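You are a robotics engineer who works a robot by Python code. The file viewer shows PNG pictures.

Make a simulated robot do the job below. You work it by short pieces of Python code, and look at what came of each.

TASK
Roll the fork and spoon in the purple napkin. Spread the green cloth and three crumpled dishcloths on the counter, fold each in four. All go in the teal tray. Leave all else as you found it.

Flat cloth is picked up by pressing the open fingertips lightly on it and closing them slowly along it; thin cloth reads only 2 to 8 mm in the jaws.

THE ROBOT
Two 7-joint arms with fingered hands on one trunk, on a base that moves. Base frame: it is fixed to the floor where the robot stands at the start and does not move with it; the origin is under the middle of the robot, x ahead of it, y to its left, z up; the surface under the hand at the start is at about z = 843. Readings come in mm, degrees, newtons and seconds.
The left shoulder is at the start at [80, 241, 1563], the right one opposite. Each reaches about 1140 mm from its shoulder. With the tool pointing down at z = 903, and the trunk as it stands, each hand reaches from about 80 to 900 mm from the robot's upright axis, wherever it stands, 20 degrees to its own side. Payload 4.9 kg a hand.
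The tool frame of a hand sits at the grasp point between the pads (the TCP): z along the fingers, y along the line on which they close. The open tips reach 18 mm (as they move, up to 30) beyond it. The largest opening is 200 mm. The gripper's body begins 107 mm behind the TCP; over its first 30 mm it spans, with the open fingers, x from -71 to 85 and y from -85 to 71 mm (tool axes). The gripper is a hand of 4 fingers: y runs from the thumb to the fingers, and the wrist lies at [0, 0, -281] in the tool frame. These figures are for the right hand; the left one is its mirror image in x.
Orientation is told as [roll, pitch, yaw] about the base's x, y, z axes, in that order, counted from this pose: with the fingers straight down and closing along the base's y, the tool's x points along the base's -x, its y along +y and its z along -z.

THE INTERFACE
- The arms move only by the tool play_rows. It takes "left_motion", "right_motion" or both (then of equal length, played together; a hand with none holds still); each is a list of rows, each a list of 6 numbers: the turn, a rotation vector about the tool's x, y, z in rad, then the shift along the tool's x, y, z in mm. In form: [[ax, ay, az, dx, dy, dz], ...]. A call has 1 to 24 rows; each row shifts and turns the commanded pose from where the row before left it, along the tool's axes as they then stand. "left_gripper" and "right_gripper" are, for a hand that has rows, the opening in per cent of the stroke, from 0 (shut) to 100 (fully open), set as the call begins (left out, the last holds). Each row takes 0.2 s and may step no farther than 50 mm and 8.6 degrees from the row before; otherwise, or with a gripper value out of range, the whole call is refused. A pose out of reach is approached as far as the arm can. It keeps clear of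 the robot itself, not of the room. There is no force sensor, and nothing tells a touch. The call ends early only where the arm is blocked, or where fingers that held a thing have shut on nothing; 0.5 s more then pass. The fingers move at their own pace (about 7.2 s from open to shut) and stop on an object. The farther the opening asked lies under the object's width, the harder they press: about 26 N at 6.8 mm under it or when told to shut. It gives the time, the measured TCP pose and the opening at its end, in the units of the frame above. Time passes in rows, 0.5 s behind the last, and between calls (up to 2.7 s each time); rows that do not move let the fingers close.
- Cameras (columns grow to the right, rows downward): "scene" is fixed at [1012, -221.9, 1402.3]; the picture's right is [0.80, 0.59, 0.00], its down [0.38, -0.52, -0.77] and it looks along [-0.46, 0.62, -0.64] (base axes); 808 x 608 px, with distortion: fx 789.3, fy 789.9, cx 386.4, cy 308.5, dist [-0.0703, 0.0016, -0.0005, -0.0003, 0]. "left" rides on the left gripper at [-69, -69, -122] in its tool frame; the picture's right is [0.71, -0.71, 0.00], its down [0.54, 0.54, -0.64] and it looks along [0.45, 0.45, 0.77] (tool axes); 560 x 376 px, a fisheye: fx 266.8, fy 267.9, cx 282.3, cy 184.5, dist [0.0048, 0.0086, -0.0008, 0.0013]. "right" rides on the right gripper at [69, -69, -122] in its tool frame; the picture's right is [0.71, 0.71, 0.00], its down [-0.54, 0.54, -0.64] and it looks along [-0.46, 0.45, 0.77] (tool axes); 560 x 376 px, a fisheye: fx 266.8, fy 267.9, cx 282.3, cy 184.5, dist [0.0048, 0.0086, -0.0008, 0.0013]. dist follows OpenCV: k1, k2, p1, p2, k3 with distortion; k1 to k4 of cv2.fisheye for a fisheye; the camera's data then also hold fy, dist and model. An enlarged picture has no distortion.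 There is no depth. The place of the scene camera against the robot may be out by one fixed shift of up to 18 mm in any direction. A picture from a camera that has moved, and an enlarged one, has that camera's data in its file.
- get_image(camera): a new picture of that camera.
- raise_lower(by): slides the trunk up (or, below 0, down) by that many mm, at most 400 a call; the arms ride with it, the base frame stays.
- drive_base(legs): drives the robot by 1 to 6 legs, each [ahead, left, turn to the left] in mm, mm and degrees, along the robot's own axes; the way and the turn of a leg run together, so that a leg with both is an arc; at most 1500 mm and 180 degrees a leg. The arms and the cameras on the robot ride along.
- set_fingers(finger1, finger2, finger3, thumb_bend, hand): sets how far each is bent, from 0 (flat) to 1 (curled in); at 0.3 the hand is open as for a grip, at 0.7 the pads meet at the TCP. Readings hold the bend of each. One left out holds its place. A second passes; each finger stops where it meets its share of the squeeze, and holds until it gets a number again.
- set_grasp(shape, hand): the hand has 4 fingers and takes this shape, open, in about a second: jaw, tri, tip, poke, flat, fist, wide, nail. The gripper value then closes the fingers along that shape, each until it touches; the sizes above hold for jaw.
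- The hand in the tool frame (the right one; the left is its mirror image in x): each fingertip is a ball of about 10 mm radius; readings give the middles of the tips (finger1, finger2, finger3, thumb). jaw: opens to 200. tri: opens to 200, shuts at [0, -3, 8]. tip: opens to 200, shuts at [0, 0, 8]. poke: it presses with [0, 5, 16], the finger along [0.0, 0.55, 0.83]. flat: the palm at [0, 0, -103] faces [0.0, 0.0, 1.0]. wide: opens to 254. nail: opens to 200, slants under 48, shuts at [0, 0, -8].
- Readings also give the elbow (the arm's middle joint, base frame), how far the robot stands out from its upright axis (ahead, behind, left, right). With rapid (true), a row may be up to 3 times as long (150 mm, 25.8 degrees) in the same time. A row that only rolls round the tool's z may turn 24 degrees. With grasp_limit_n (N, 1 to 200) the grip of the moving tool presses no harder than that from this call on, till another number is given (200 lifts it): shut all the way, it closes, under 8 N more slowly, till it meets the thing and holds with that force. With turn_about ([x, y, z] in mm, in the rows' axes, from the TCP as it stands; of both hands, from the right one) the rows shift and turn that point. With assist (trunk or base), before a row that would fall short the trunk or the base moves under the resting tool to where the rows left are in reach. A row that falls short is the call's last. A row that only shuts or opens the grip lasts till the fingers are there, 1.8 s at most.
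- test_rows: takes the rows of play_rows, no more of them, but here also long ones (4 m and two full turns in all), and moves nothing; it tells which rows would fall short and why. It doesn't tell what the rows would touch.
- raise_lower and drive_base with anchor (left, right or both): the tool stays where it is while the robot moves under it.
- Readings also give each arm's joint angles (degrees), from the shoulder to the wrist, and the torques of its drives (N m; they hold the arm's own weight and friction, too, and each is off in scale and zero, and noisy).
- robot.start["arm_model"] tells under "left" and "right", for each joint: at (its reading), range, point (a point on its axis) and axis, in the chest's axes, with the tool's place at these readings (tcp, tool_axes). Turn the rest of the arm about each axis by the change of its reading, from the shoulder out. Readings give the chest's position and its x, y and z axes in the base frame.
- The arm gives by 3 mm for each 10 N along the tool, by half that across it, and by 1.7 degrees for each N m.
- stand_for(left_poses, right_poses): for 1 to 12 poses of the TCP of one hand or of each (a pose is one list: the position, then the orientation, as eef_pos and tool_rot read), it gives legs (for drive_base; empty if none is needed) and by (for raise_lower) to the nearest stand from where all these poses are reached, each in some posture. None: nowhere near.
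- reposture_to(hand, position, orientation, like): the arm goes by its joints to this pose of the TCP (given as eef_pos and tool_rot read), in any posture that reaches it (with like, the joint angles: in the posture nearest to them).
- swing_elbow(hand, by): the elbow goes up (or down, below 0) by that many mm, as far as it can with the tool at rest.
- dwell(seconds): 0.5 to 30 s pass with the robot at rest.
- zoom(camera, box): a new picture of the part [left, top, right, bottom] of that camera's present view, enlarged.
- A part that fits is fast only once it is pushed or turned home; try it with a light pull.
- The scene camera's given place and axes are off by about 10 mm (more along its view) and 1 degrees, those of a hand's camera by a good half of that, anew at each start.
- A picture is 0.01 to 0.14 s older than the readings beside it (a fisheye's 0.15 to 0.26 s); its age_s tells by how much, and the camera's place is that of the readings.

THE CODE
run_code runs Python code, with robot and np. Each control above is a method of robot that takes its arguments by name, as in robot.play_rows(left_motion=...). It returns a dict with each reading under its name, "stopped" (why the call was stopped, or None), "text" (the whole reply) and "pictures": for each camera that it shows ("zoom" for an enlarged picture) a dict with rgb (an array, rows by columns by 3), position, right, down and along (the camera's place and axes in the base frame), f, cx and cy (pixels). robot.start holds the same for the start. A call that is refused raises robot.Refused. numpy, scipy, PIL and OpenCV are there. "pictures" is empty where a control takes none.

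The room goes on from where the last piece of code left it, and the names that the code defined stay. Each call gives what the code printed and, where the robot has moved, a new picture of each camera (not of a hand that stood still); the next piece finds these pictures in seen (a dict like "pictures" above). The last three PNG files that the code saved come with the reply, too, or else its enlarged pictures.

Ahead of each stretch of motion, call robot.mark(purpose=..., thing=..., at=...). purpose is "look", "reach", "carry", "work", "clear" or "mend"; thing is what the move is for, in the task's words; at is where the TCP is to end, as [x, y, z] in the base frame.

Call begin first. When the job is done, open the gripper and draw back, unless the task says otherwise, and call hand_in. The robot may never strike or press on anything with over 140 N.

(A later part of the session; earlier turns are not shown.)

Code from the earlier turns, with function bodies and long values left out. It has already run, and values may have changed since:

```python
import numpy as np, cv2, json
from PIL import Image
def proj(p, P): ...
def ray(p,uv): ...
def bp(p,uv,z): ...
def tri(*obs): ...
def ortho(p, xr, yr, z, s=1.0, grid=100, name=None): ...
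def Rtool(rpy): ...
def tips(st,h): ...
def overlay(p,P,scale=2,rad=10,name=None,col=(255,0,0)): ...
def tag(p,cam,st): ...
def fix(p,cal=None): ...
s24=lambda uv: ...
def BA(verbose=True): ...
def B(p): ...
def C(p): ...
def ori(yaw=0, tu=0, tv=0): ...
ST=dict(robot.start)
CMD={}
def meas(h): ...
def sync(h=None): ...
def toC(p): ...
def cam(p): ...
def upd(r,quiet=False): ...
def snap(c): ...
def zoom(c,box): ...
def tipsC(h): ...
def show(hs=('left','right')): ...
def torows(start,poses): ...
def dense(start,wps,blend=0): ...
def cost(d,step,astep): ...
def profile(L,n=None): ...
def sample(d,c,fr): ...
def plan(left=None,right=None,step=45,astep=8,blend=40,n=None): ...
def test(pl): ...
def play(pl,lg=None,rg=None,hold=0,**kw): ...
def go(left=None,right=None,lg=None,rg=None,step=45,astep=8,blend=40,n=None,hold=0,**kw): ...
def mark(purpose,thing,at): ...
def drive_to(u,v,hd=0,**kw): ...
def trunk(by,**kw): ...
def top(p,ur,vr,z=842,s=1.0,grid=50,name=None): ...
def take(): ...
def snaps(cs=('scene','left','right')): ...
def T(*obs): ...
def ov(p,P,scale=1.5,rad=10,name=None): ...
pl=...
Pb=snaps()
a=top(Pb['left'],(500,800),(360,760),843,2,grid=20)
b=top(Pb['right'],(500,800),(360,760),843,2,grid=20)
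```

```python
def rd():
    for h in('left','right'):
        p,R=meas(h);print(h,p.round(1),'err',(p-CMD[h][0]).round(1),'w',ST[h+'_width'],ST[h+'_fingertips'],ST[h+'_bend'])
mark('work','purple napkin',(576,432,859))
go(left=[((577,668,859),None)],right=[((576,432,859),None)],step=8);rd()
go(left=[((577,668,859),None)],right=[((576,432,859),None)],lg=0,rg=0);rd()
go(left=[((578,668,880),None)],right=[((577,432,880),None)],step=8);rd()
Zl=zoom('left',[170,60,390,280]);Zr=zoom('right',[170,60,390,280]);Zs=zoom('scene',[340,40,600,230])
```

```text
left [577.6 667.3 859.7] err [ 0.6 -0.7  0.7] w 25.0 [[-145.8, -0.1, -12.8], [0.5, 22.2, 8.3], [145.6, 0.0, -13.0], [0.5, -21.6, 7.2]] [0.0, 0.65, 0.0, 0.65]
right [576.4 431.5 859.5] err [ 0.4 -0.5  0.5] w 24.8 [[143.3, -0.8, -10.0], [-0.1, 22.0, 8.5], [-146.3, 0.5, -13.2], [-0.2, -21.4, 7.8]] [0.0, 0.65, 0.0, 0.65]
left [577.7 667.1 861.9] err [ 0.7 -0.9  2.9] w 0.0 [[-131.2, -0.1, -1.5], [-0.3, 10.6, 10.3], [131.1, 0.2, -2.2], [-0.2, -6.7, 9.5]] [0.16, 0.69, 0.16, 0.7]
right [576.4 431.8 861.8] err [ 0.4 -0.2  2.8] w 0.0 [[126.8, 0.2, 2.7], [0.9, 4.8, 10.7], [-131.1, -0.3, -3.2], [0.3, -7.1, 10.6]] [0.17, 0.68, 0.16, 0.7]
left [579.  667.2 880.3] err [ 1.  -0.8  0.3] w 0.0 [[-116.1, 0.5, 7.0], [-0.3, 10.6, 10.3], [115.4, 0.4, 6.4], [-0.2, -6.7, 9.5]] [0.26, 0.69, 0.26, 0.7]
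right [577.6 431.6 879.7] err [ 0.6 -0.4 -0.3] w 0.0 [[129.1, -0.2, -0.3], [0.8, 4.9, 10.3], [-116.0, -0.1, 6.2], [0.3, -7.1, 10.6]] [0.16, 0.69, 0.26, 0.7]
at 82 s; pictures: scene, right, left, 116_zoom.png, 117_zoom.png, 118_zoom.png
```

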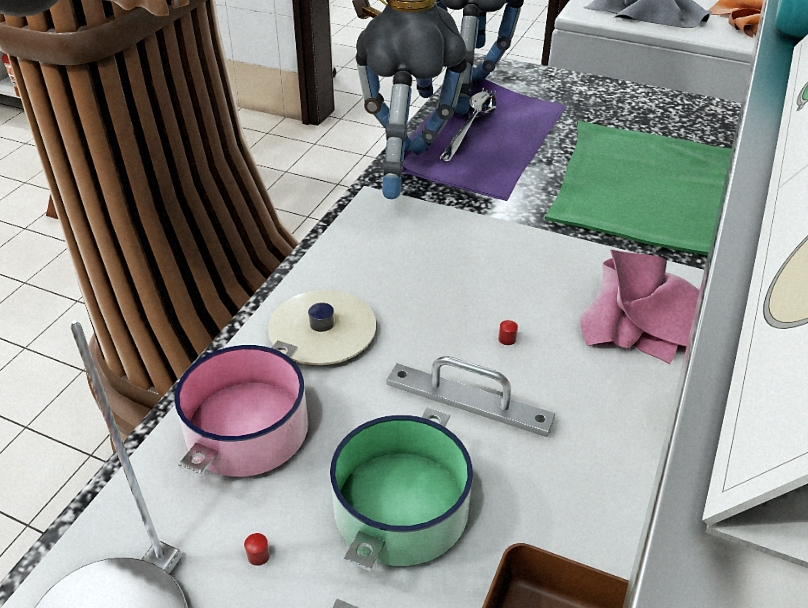

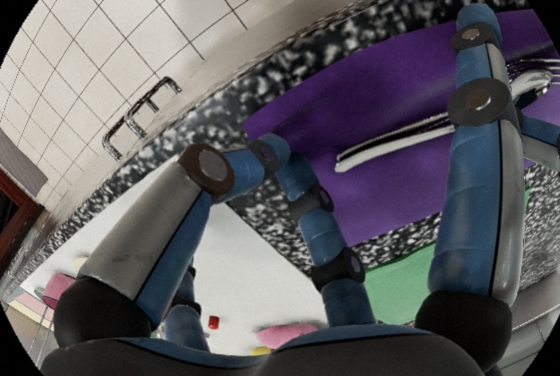

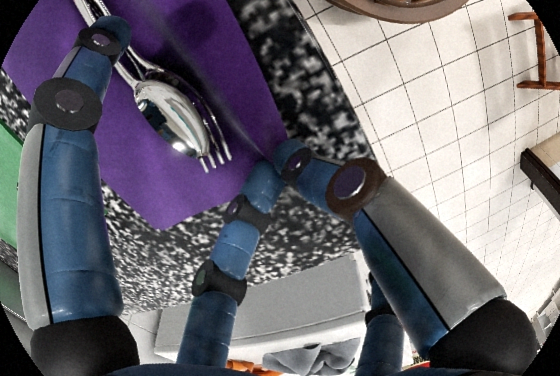

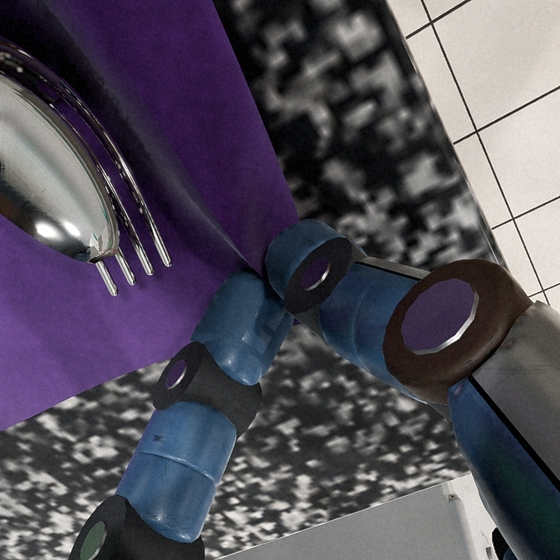

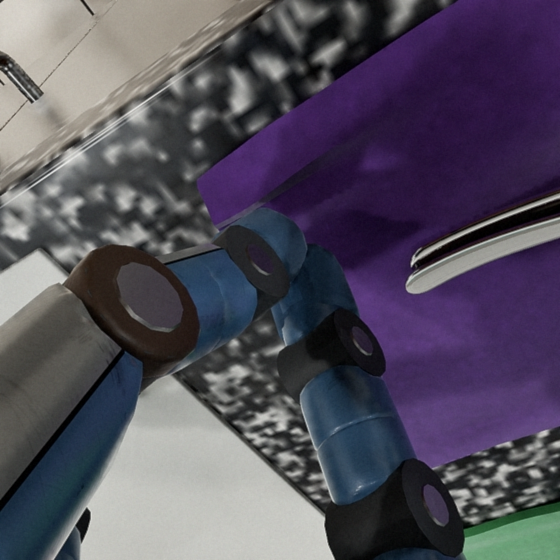

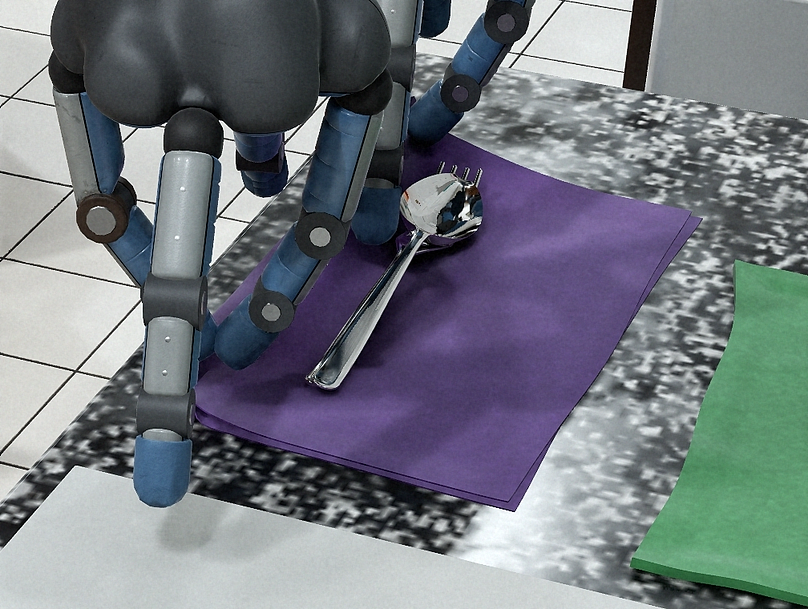

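```python
Pc=take()
a=top(Zr,(510,660),(380,540),843,4,grid=20);b=top(Zs,(510,660),(380,540),843,4,grid=20)
Image.fromarray(np.hstack([a,b])).save('a.png')
```

```text
at 82 s; pictures: a.png
```

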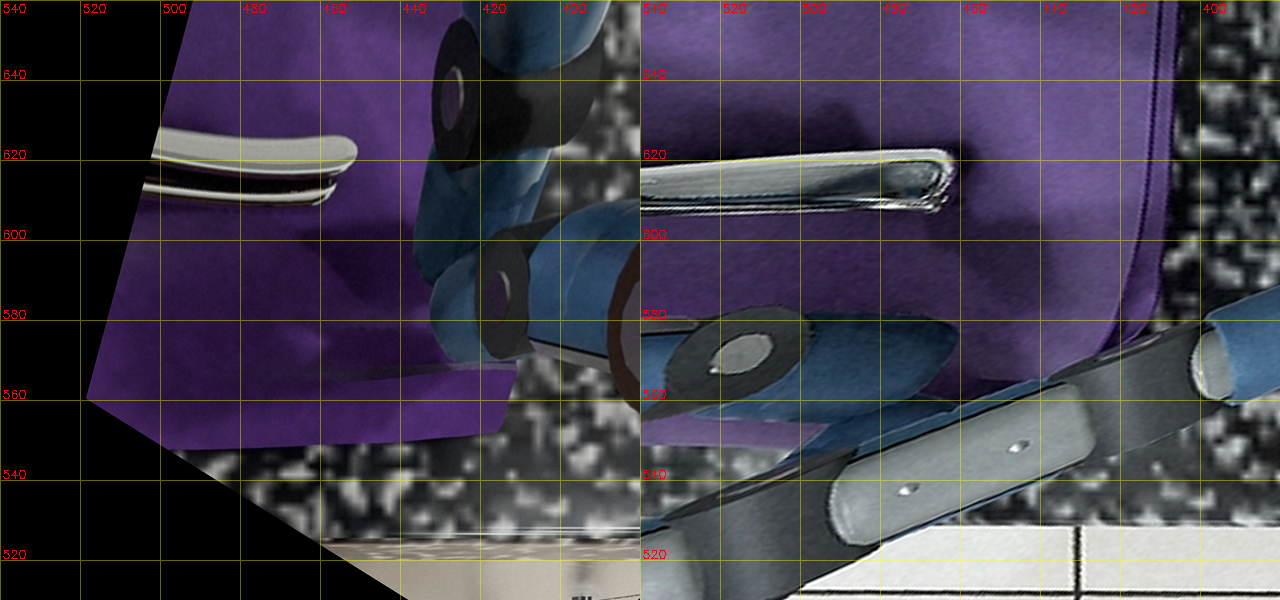

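```python
mark('mend','purple napkin',(572,433,858))
go(right=[((571,433,872),None)],rg=15,n=4)
go(right=[((571,433,858),None)],step=8);rd()
go(right=[((571,433,858),None)],rg=0);rd()
go(right=[((574,433,880),None)],step=8);rd()
Zr=zoom('right',[170,60,390,280]);Zs=zoom('scene',[340,40,600,230])
```

```text
left [578.8 667.1 880.2] err [ 0.8 -0.9  0.2] w 0.0 [[-116.1, 0.5, 7.0], [-0.3, 10.6, 10.3], [115.4, 0.4, 6.4], [-0.2, -6.7, 9.5]] [0.26, 0.69, 0.26, 0.7]
right [571.5 432.4 859.4] err [ 0.5 -0.6  1.4] w 29.5 [[144.3, -0.1, -10.6], [0.5, 24.1, 8.1], [-145.0, 0.5, -12.8], [0.4, -24.1, 8.0]] [0.0, 0.64, 0.0, 0.64]
left [578.8 667.1 880.2] err [ 0.8 -0.9  0.2] w 0.0 [[-116.1, 0.5, 7.0], [-0.3, 10.6, 10.3], [115.4, 0.4, 6.4], [-0.2, -6.7, 9.5]] [0.26, 0.69, 0.26, 0.7]
right [571.6 432.6 860.4] err [ 0.6 -0.4  2.4] w 0.0 [[131.6, -0.1, -2.2], [0.2, 10.8, 8.2], [-132.6, 0.3, -2.6], [0.3, -6.4, 9.4]] [0.14, 0.69, 0.14, 0.7]
left [579.  667.1 880.3] err [ 1.  -0.9  0.3] w 0.0 [[-116.1, 0.5, 7.0], [-0.3, 10.6, 10.3], [115.4, 0.4, 6.4], [-0.2, -6.7, 9.5]] [0.26, 0.69, 0.26, 0.7]
right [574.6 432.5 880.3] err [ 0.6 -0.5  0.3] w 0.0 [[120.5, -0.3, 3.9], [0.2, 10.8, 8.2], [-115.3, 0.4, 5.2], [0.6, -7.1, 10.0]] [0.22, 0.69, 0.26, 0.7]
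at 88 s; pictures: scene, right, 124_zoom.png, 125_zoom.png
```

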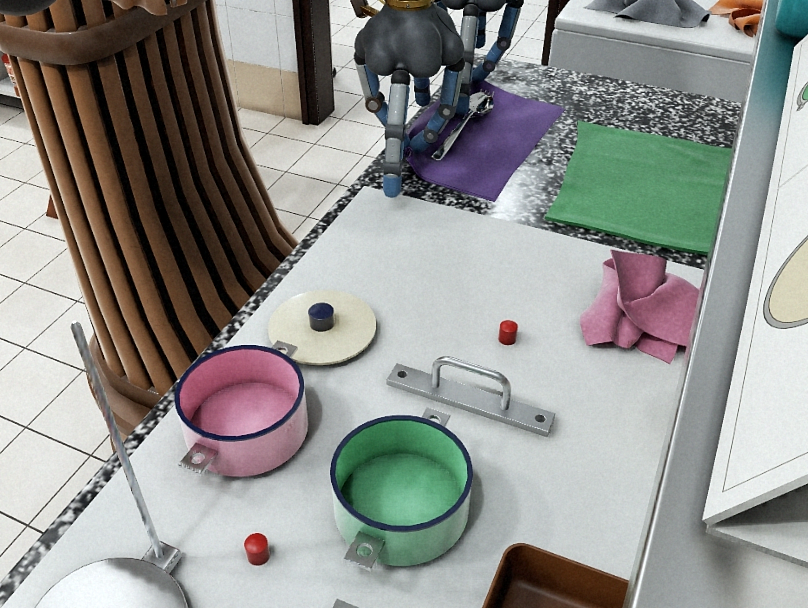

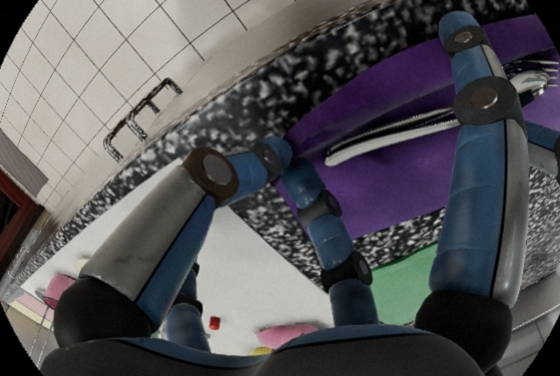

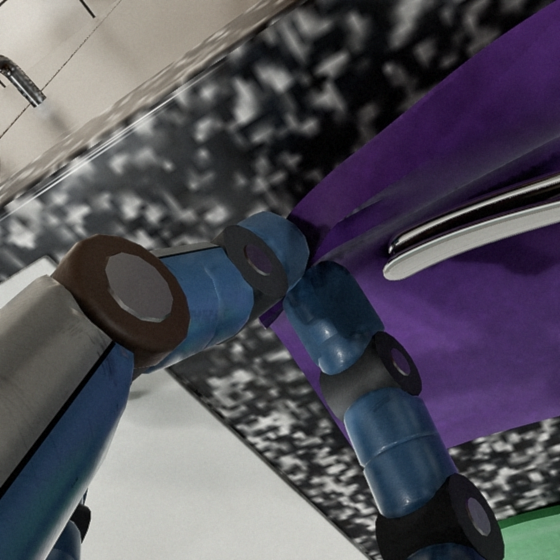

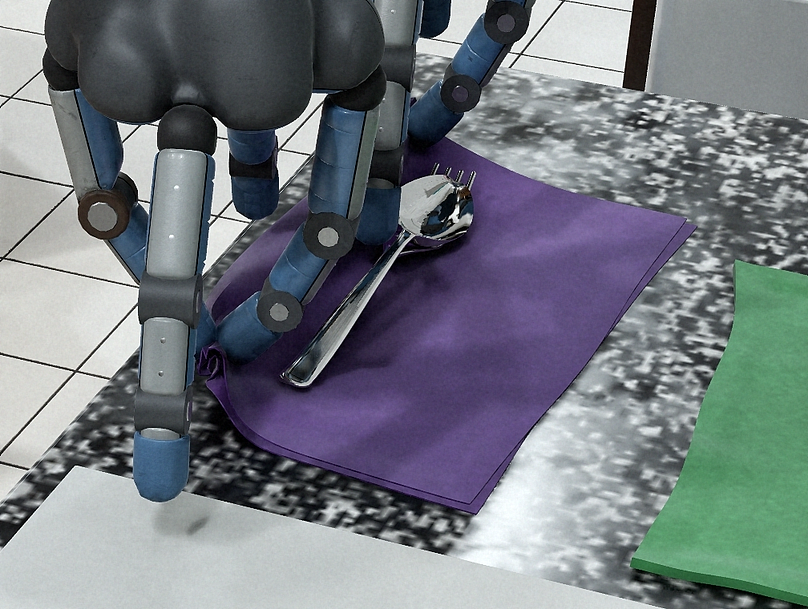

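```python
mark('work','purple napkin',(630,432,880))
upd(robot.set_fingers(finger1=0.0,finger3=0.0,hand='left'));upd(robot.set_fingers(finger1=0.0,finger3=0.0,hand='right'));rd()
go(left=[((590,668,884),None),((612,668,886),None)],right=[((584,433,884),None),((604,433,884),None)],step=8,blend=10);rd()
Zl=zoom('left',[60,20,380,300]);Zr=zoom('right',[200,20,520,300]);Zs=zoom('scene',[340,40,600,230])
```

```text
left [578.9 667.1 880.2] err [ 0.9 -0.9  0.2] w 127.0 [[-139.4, 0.6, -10.0], [-0.3, 10.6, 10.3], [139.7, -0.3, -9.5], [-0.2, -6.7, 9.5]] [0.0, 0.69, 0.1, 0.7]
right [574.4 432.2 879.9] err [ 0.4 -0.8 -0.1] w 123.0 [[137.7, 0.6, -8.2], [0.2, 10.8, 8.2], [-136.1, -0.3, -7.5], [0.6, -7.1, 10.0]] [0.12, 0.69, 0.12, 0.7]
left [612.9 667.5 885.6] err [ 0.9 -0.5 -0.4] w 127.0 [[-139.4, 0.6, -10.0], [-0.3, 10.6, 10.3], [139.7, -0.3, -9.5], [-0.2, -6.7, 9.5]] [0.0, 0.69, 0.1, 0.7]
right [604.3 433.2 883.6] err [ 0.3  0.2 -0.4] w 126.5 [[140.0, -0.7, -10.3], [0.2, 10.8, 8.2], [-140.4, 0.2, -10.0], [0.6, -7.1, 10.0]] [0.02, 0.69, 0.01, 0.7]
at 91 s; pictures: scene, right, left, 130_zoom.png, 131_zoom.png, 132_zoom.png
```

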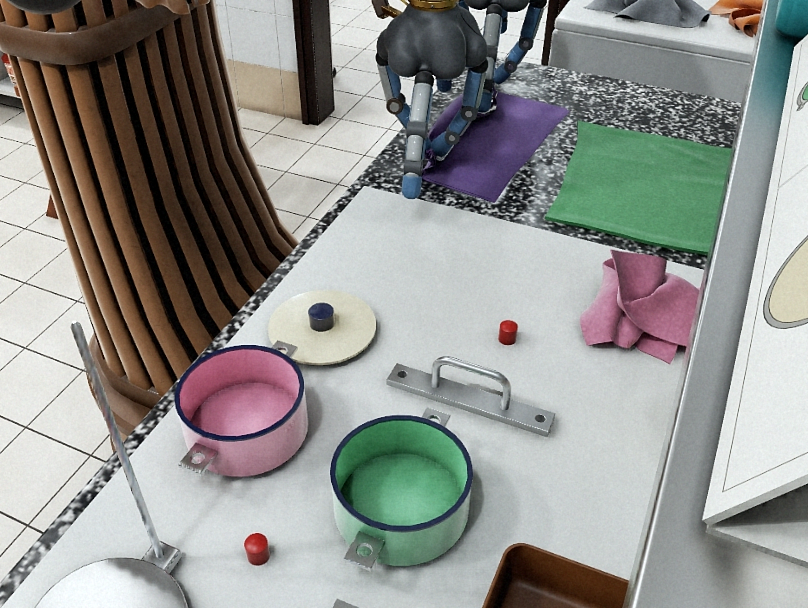

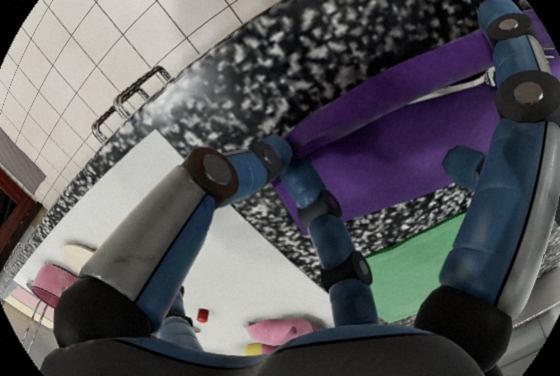

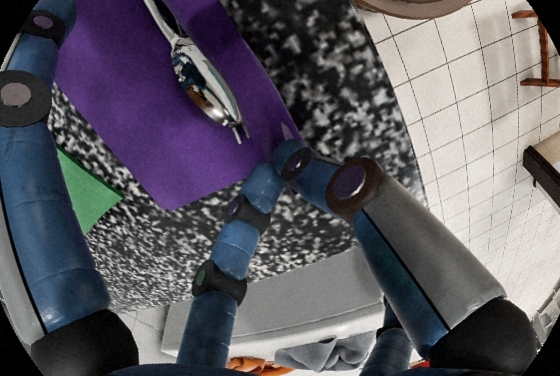

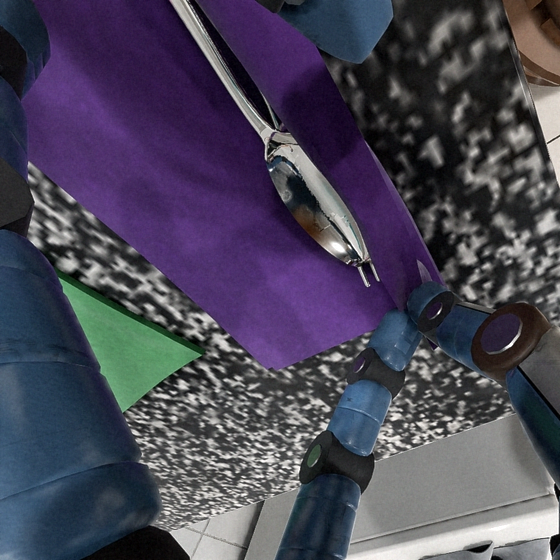

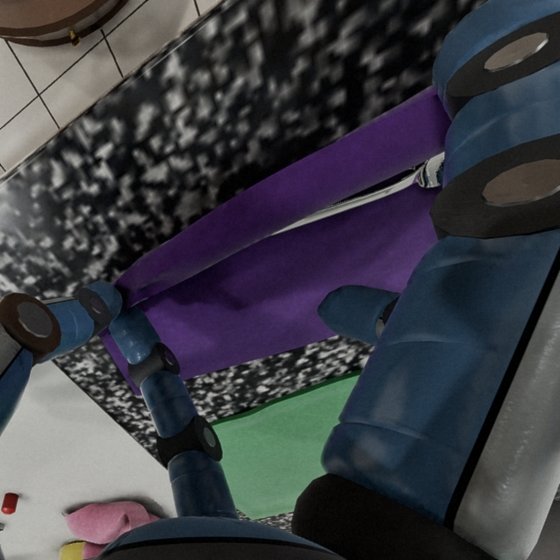

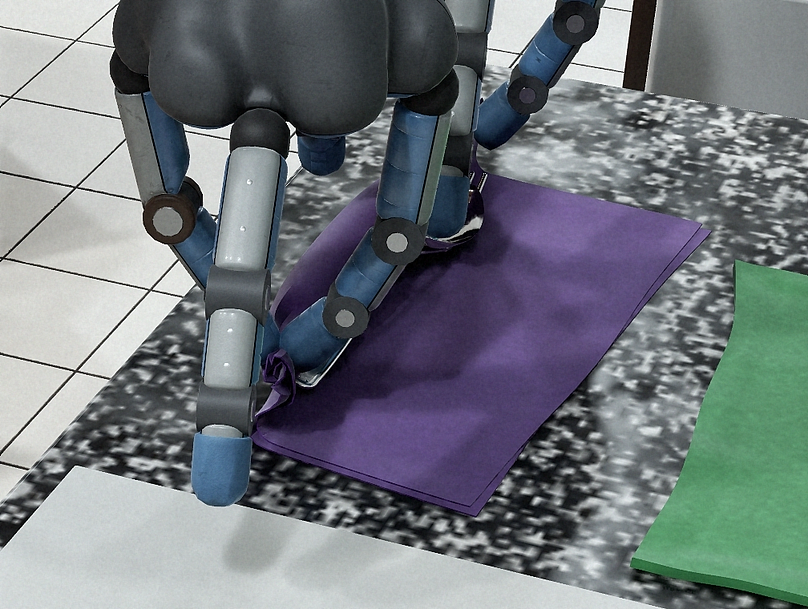

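```python
mark('mend','purple napkin',(572,433,868))
go(left=[((592,668,882),None),((574,668,866),None)],right=[((590,433,880),None),((574,432,866),None)],step=7,blend=16)
go(left=[((572,668,868),None)],right=[((572,432,868),None)],lg=13,rg=13,n=4)
go(left=[((570,672,900),None),((590,790,985),ori(-110))],right=[((570,432,900),None),((585,440,915),ori(-85))],step=30,blend=30);rd()
Zr=zoom('right',[200,0,520,300]);Zs=zoom('scene',[360,40,600,230])
```

```text
left [591.2 789.4 985.4] err [ 1.2 -0.6  0.4] w 26.5 [[-146.0, -0.4, -13.4], [-0.3, 23.2, 8.0], [146.2, -0.5, -13.0], [0.1, -22.8, 8.1]] [0.0, 0.65, 0.0, 0.65]
right [585.4 440.  915. ] err [0.4 0.  0. ] w 26.8 [[146.2, -0.2, -13.7], [-1.2, 23.7, 8.0], [-146.2, 0.3, -13.7], [-0.1, -22.9, 8.1]] [0.0, 0.65, 0.0, 0.65]
at 97 s; pictures: scene, right, left, 137_zoom.png, 138_zoom.png
```

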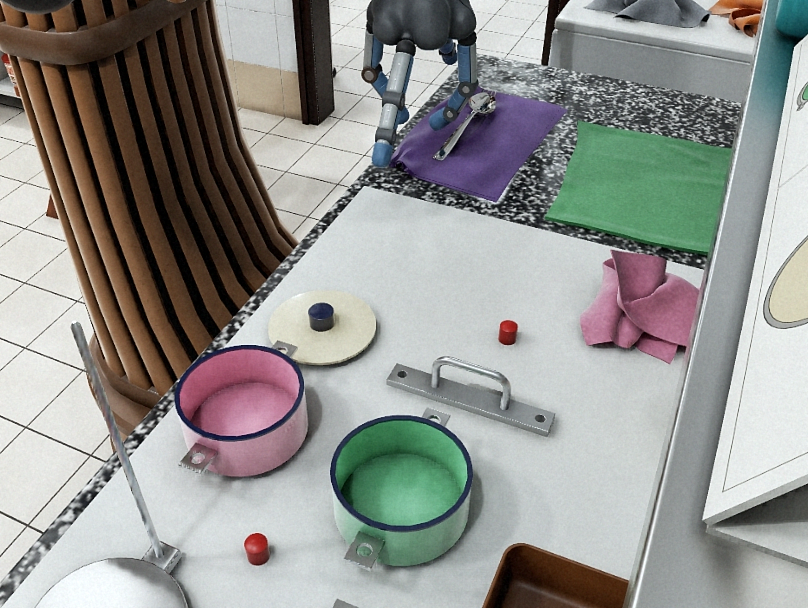

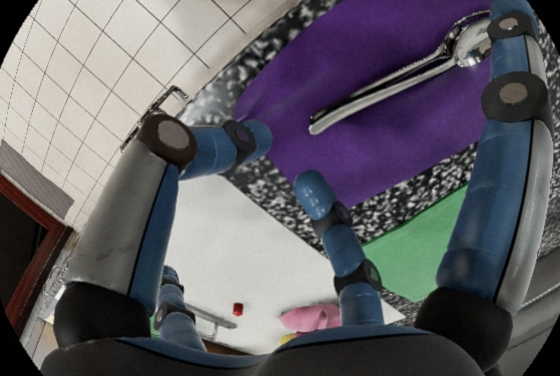

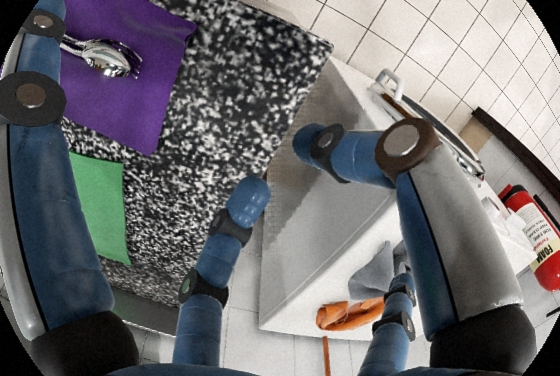

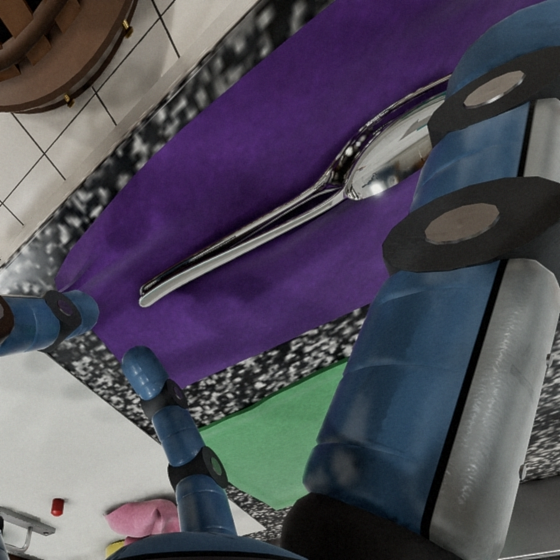

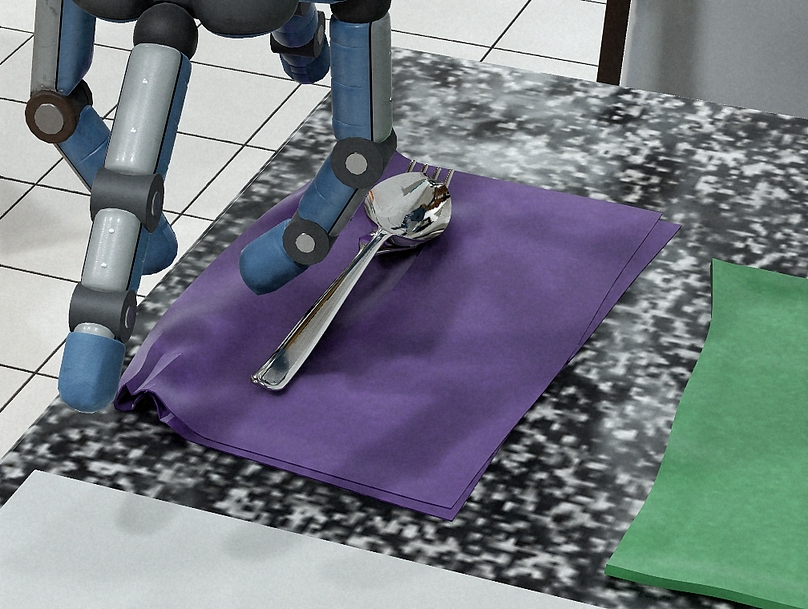

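```python
Pd=take()
Zl=zoom('left',[20,0,240,190])
a=top(Zl,(500,780),(380,740),843,2.2,grid=20);b=top(Zr,(500,780),(380,740),843,2.2,grid=20);c=top(Zs,(500,780),(380,740),843,2.2,grid=20)
d=top(Zs,(500,780),(380,740),860,2.2,grid=20)
Image.fromarray(np.vstack([np.hstack([a,b]),np.hstack([c,d])])).save('a.png')
print('spoon neck',T((Zr,(343,194)),(Zs,(381,234))))
print('spoon end',T((Zr,(141,303)),(Zs,(264,384))))
```

```text
spoon neck (array([617.6, 575.5, 862. ]), array([0.2, 0.1]))
spoon end (array([608.8, 451.3, 848.9]), array([0.8, 0.8]))
at 97 s; pictures: a.png
```

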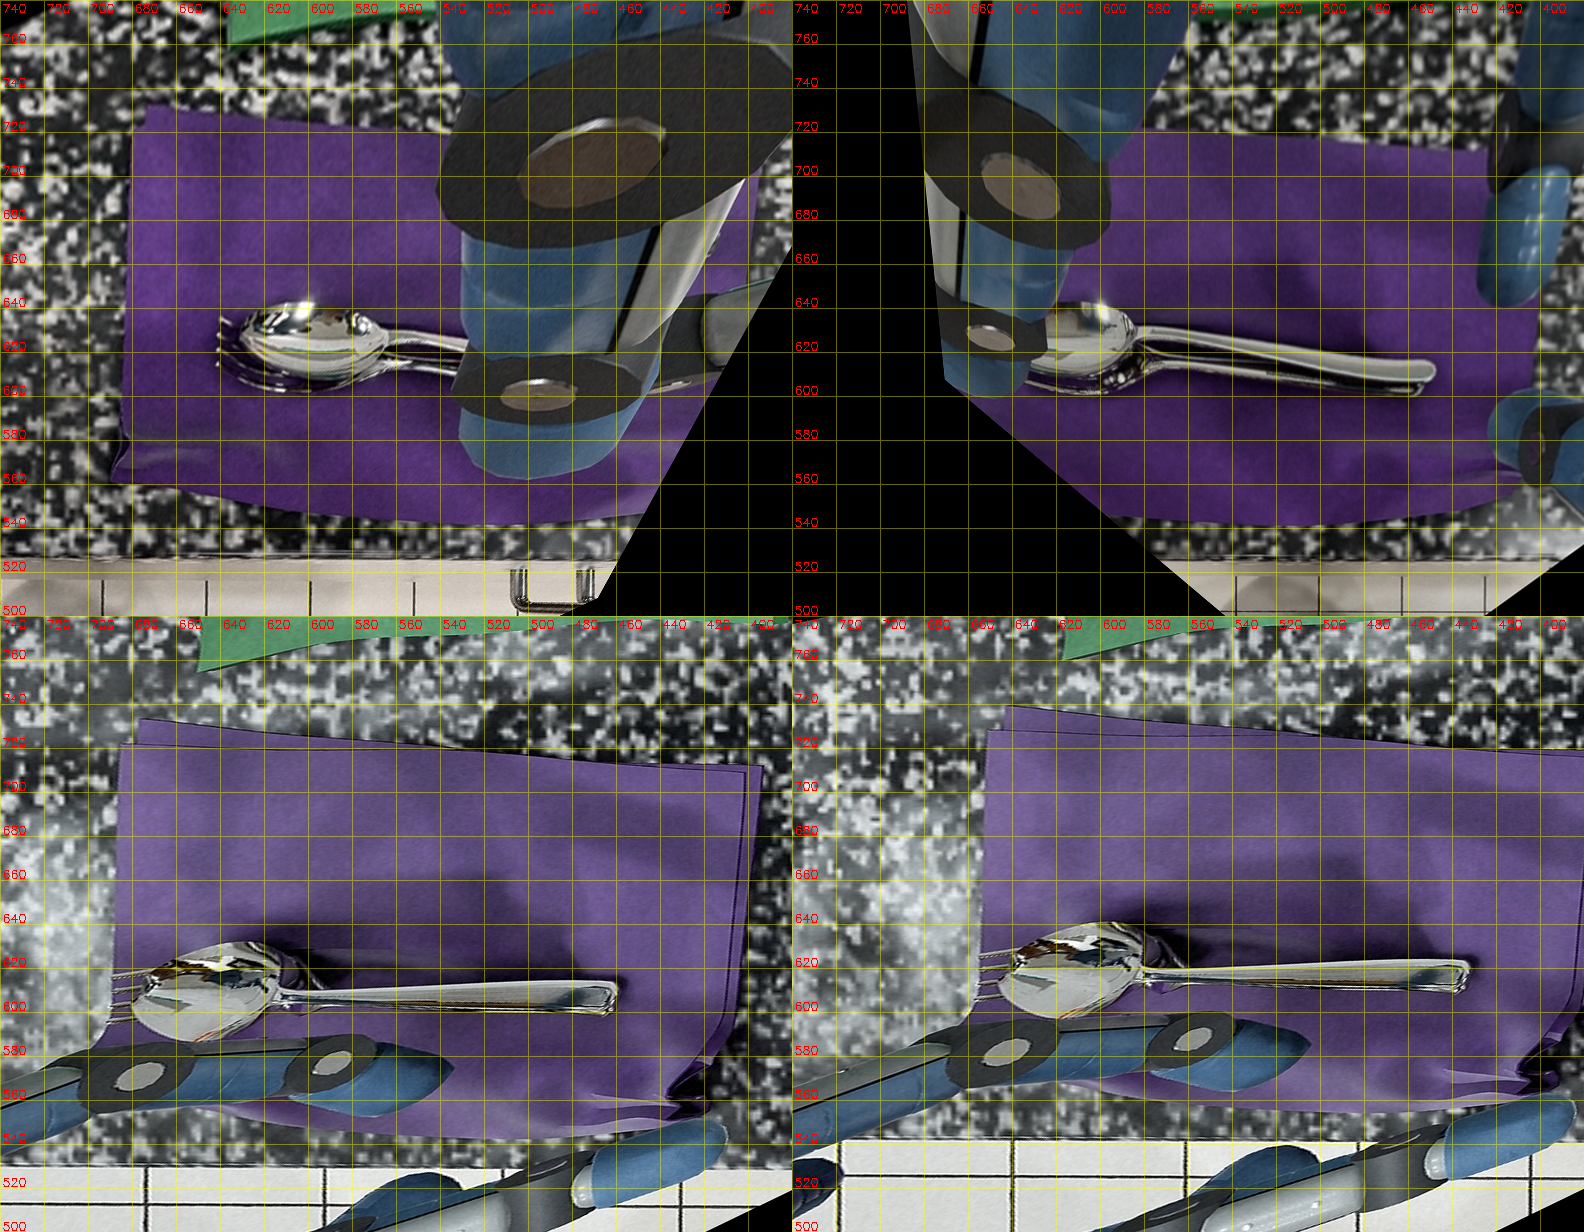

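```python
sync()
mark('mend','fork and spoon',(616,561,847))
upd(robot.set_grasp(shape='nail',hand='right'))
pl=plan(left=[((625,800,1005),ori(-184))],right=[((600,470,915),ori(-90)),((616,561,885),ori(-94))],n=24,blend=40)
test(pl);play(pl,rg=10);
if ST['right_width']>24: go(right=[(CMD['right'][0],None)],rg=10)
rd();show()
Zr=zoom('right',[170,20,420,270]);Zs=zoom('scene',[400,50,560,180])
ov(Zr,tipsC('right')[[1,3]],name='a.png');
```

```text
every row is in reach
left fingertips at the last pose, as now bent (base frame): [[292.0, 894.0, 1019.0], [440.0, 893.0, 998.0], [581.0, 938.0, 1018.0], [433.0, 939.0, 998.0]]
right fingertips at the last pose, as now bent (base frame): [[458.0, 825.0, 898.0], [588.0, 697.0, 876.0], [502.0, 536.0, 898.0], [372.0, 664.0, 877.0]]
left [ 624.7  800.4 1005.7] err [-0.3  0.4  0.7] w 26.5 [[-146.0, -0.4, -13.4], [-0.3, 23.2, 8.0], [146.2, -0.5, -13.0], [0.1, -22.8, 8.1]] [0.0, 0.65, 0.0, 0.65]
right [616.1 560.4 885.2] err [ 0.1 -0.6  0.2] w 20.0 [[146.2, -0.2, -13.7], [-0.2, 20.4, -8.6], [-146.2, 0.3, -13.7], [1.2, -20.5, -7.9]] [0.0, 0.72, 0.0, 0.61]
left tcp [ 624.7  800.4 1005.7] err [-0.3  0.4  0.7] 0.5 w 26.5 tip q [-79.7, -15.4, 72.9, 120.7, 16.0, -115.4, -79.1] elbow [ 242.  886. 1149.]
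right tcp [616.1 560.4 885.2] err [ 0.1 -0.6  0.2] 0.1 w 20.0 nail q [82.2, -6.3, -111.4, 97.2, -6.0, -99.2, 31.9] elbow [ 249.  361. 1140.]
t 104.2 base [145. 535.] -0.2 chest z 1582.9
at 104 s; pictures: scene, right, left, a.png
```

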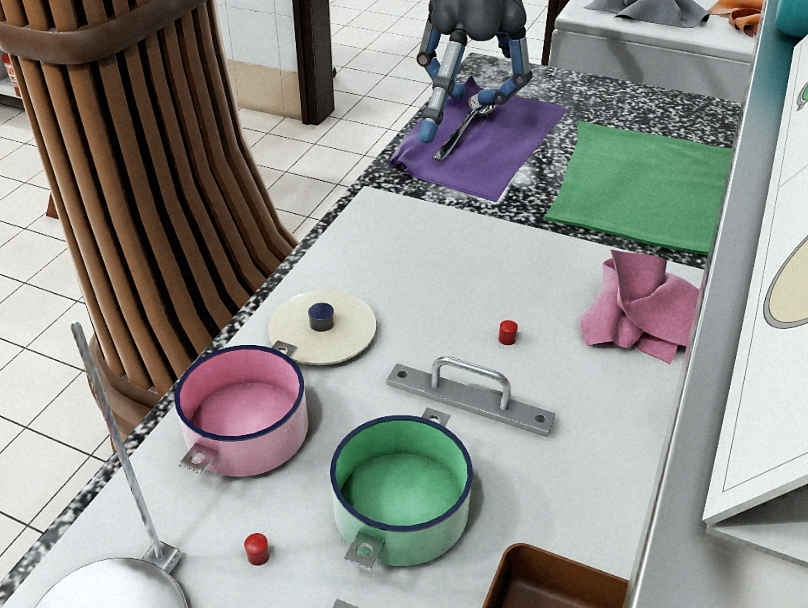

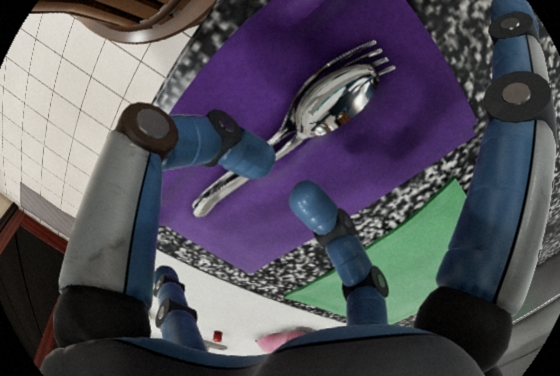

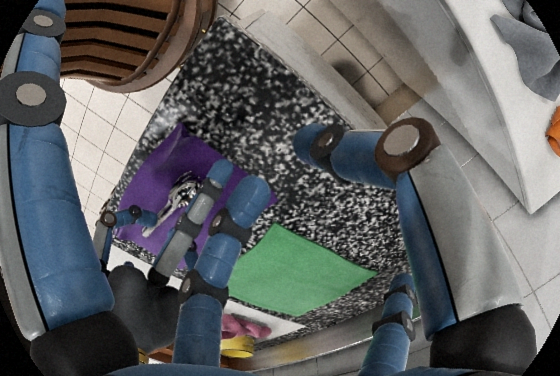

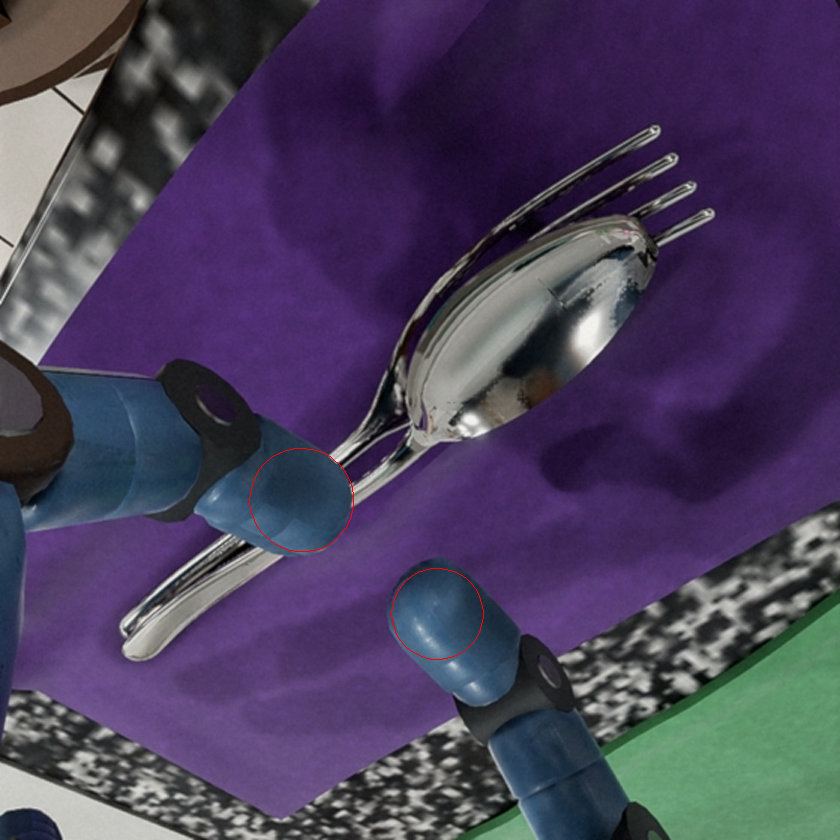

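```python
ims=[]
for z in(854,861):
    ims.append(np.hstack([top(p,(585,645),(520,620),z,8,grid=10) for p in(Zr,Zs)]))
Image.fromarray(np.vstack(ims)).save('a.png')
```

```text
at 104 s; pictures: a.png
```

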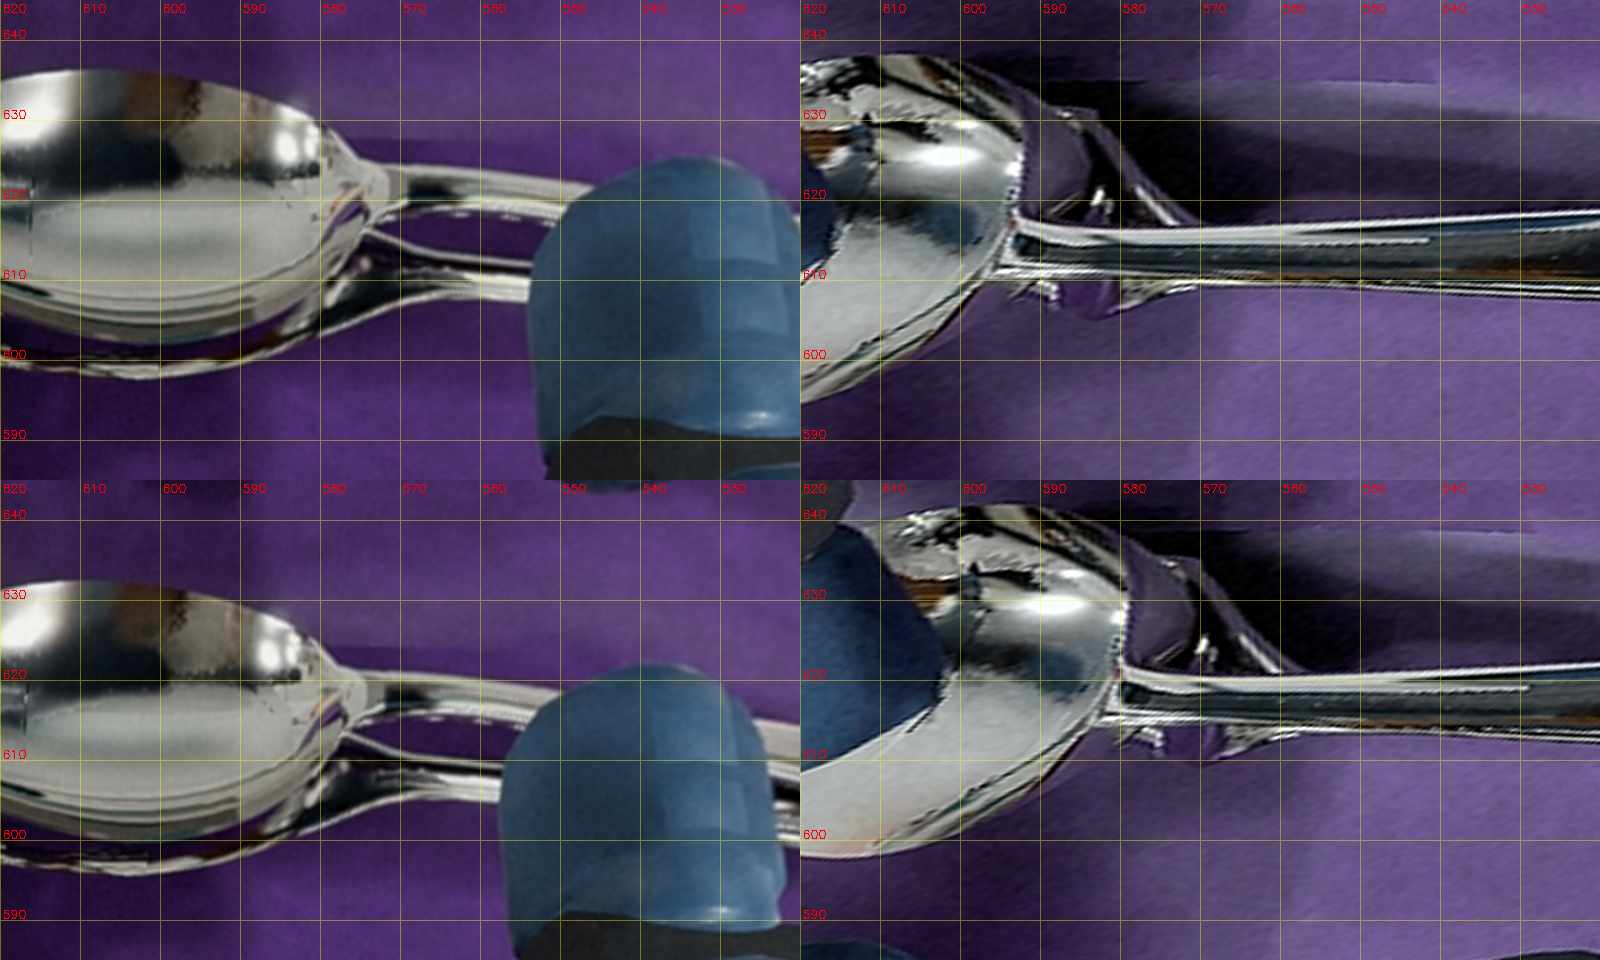

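```python
go(right=[((613.5,560,866),None),((613.5,560,845.3),None)],step=9,blend=0)
go(right=[((613.5,560,845.3),None)],rg=0,grasp_limit_n=5);rd()
upd(robot.set_fingers(finger1=0.0,finger3=0.0,hand='right'))
mark('carry','fork and spoon',(617,505,848))
go(right=[((613.5,560,862),None)],step=5);rd()
Zr=zoom('right',[170,20,420,270]);Zs=zoom('scene',[400,50,560,180]);Zl=zoom('left',[110,130,260,280])
```

```text
left [ 624.7  800.3 1005.8] err [-0.3  0.3  0.8] w 26.5 [[-146.0, -0.4, -13.4], [-0.3, 23.2, 8.0], [146.2, -0.5, -13.0], [0.1, -22.8, 8.1]] [0.0, 0.65, 0.0, 0.65]
right [614.  558.7 845.5] err [ 0.5 -1.3  0.2] w 1.5 [[134.3, 0.1, -3.3], [-0.3, 11.5, -8.2], [-134.2, 0.9, -4.1], [-0.3, -10.2, -7.8]] [0.13, 0.74, 0.13, 0.64]
left [ 624.8  800.3 1005.8] err [-0.2  0.3  0.8] w 26.5 [[-146.0, -0.4, -13.4], [-0.3, 23.2, 8.0], [146.2, -0.5, -13.0], [0.1, -22.8, 8.1]] [0.0, 0.65, 0.0, 0.65]
right [613.2 559.  862.1] err [-0.3 -1.   0.1] w 124.5 [[139.0, -0.1, -7.2], [0.4, 8.6, -9.5], [-138.6, -0.7, -7.1], [-0.2, -8.9, -9.5]] [0.0, 0.75, 0.11, 0.65]
at 110 s; pictures: scene, right, 151_zoom.png, 152_zoom.png, 153_zoom.png
```

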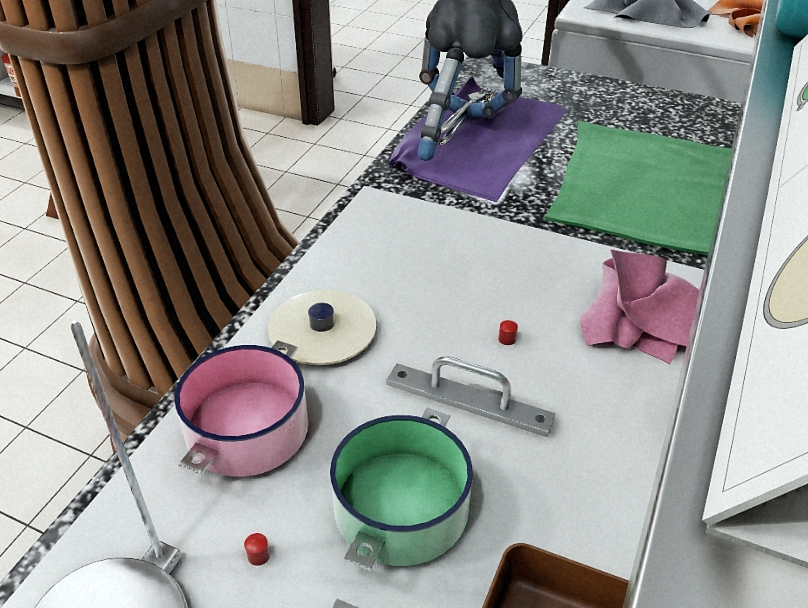

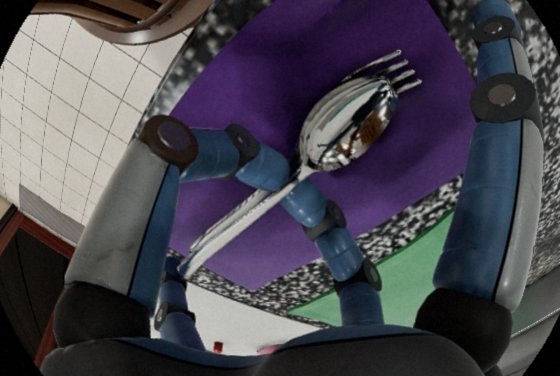

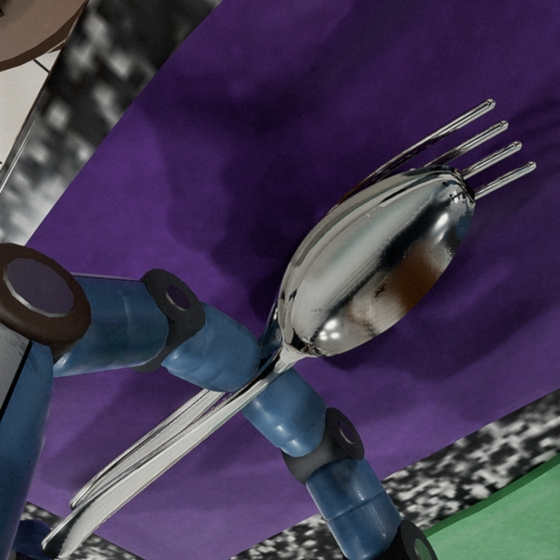

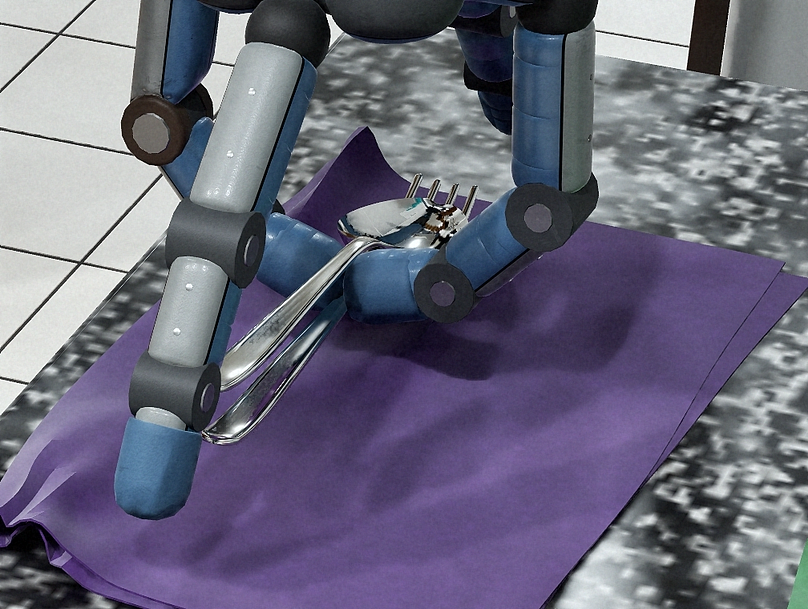

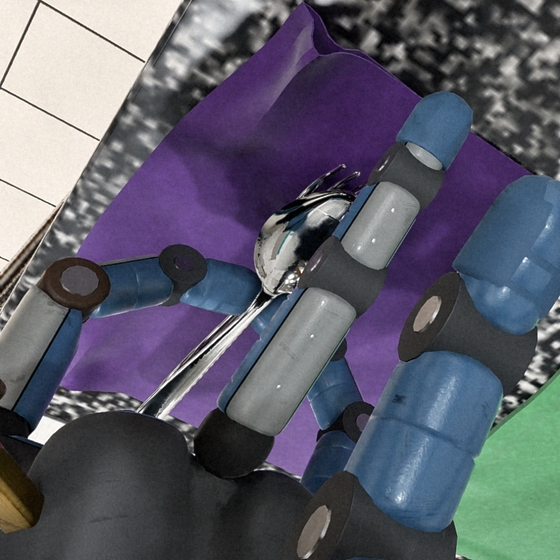

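```python
Zr0=Zr
go(right=[((613.5,560,870),None)],step=3)
Zr=zoom('right',[170,20,420,270]);Zs=zoom('scene',[400,50,560,180])
Image.fromarray(np.hstack([Zr0['rgb'],Zr['rgb']])).save('a.png')
```

```text
at 111 s; pictures: scene, right, a.png
```

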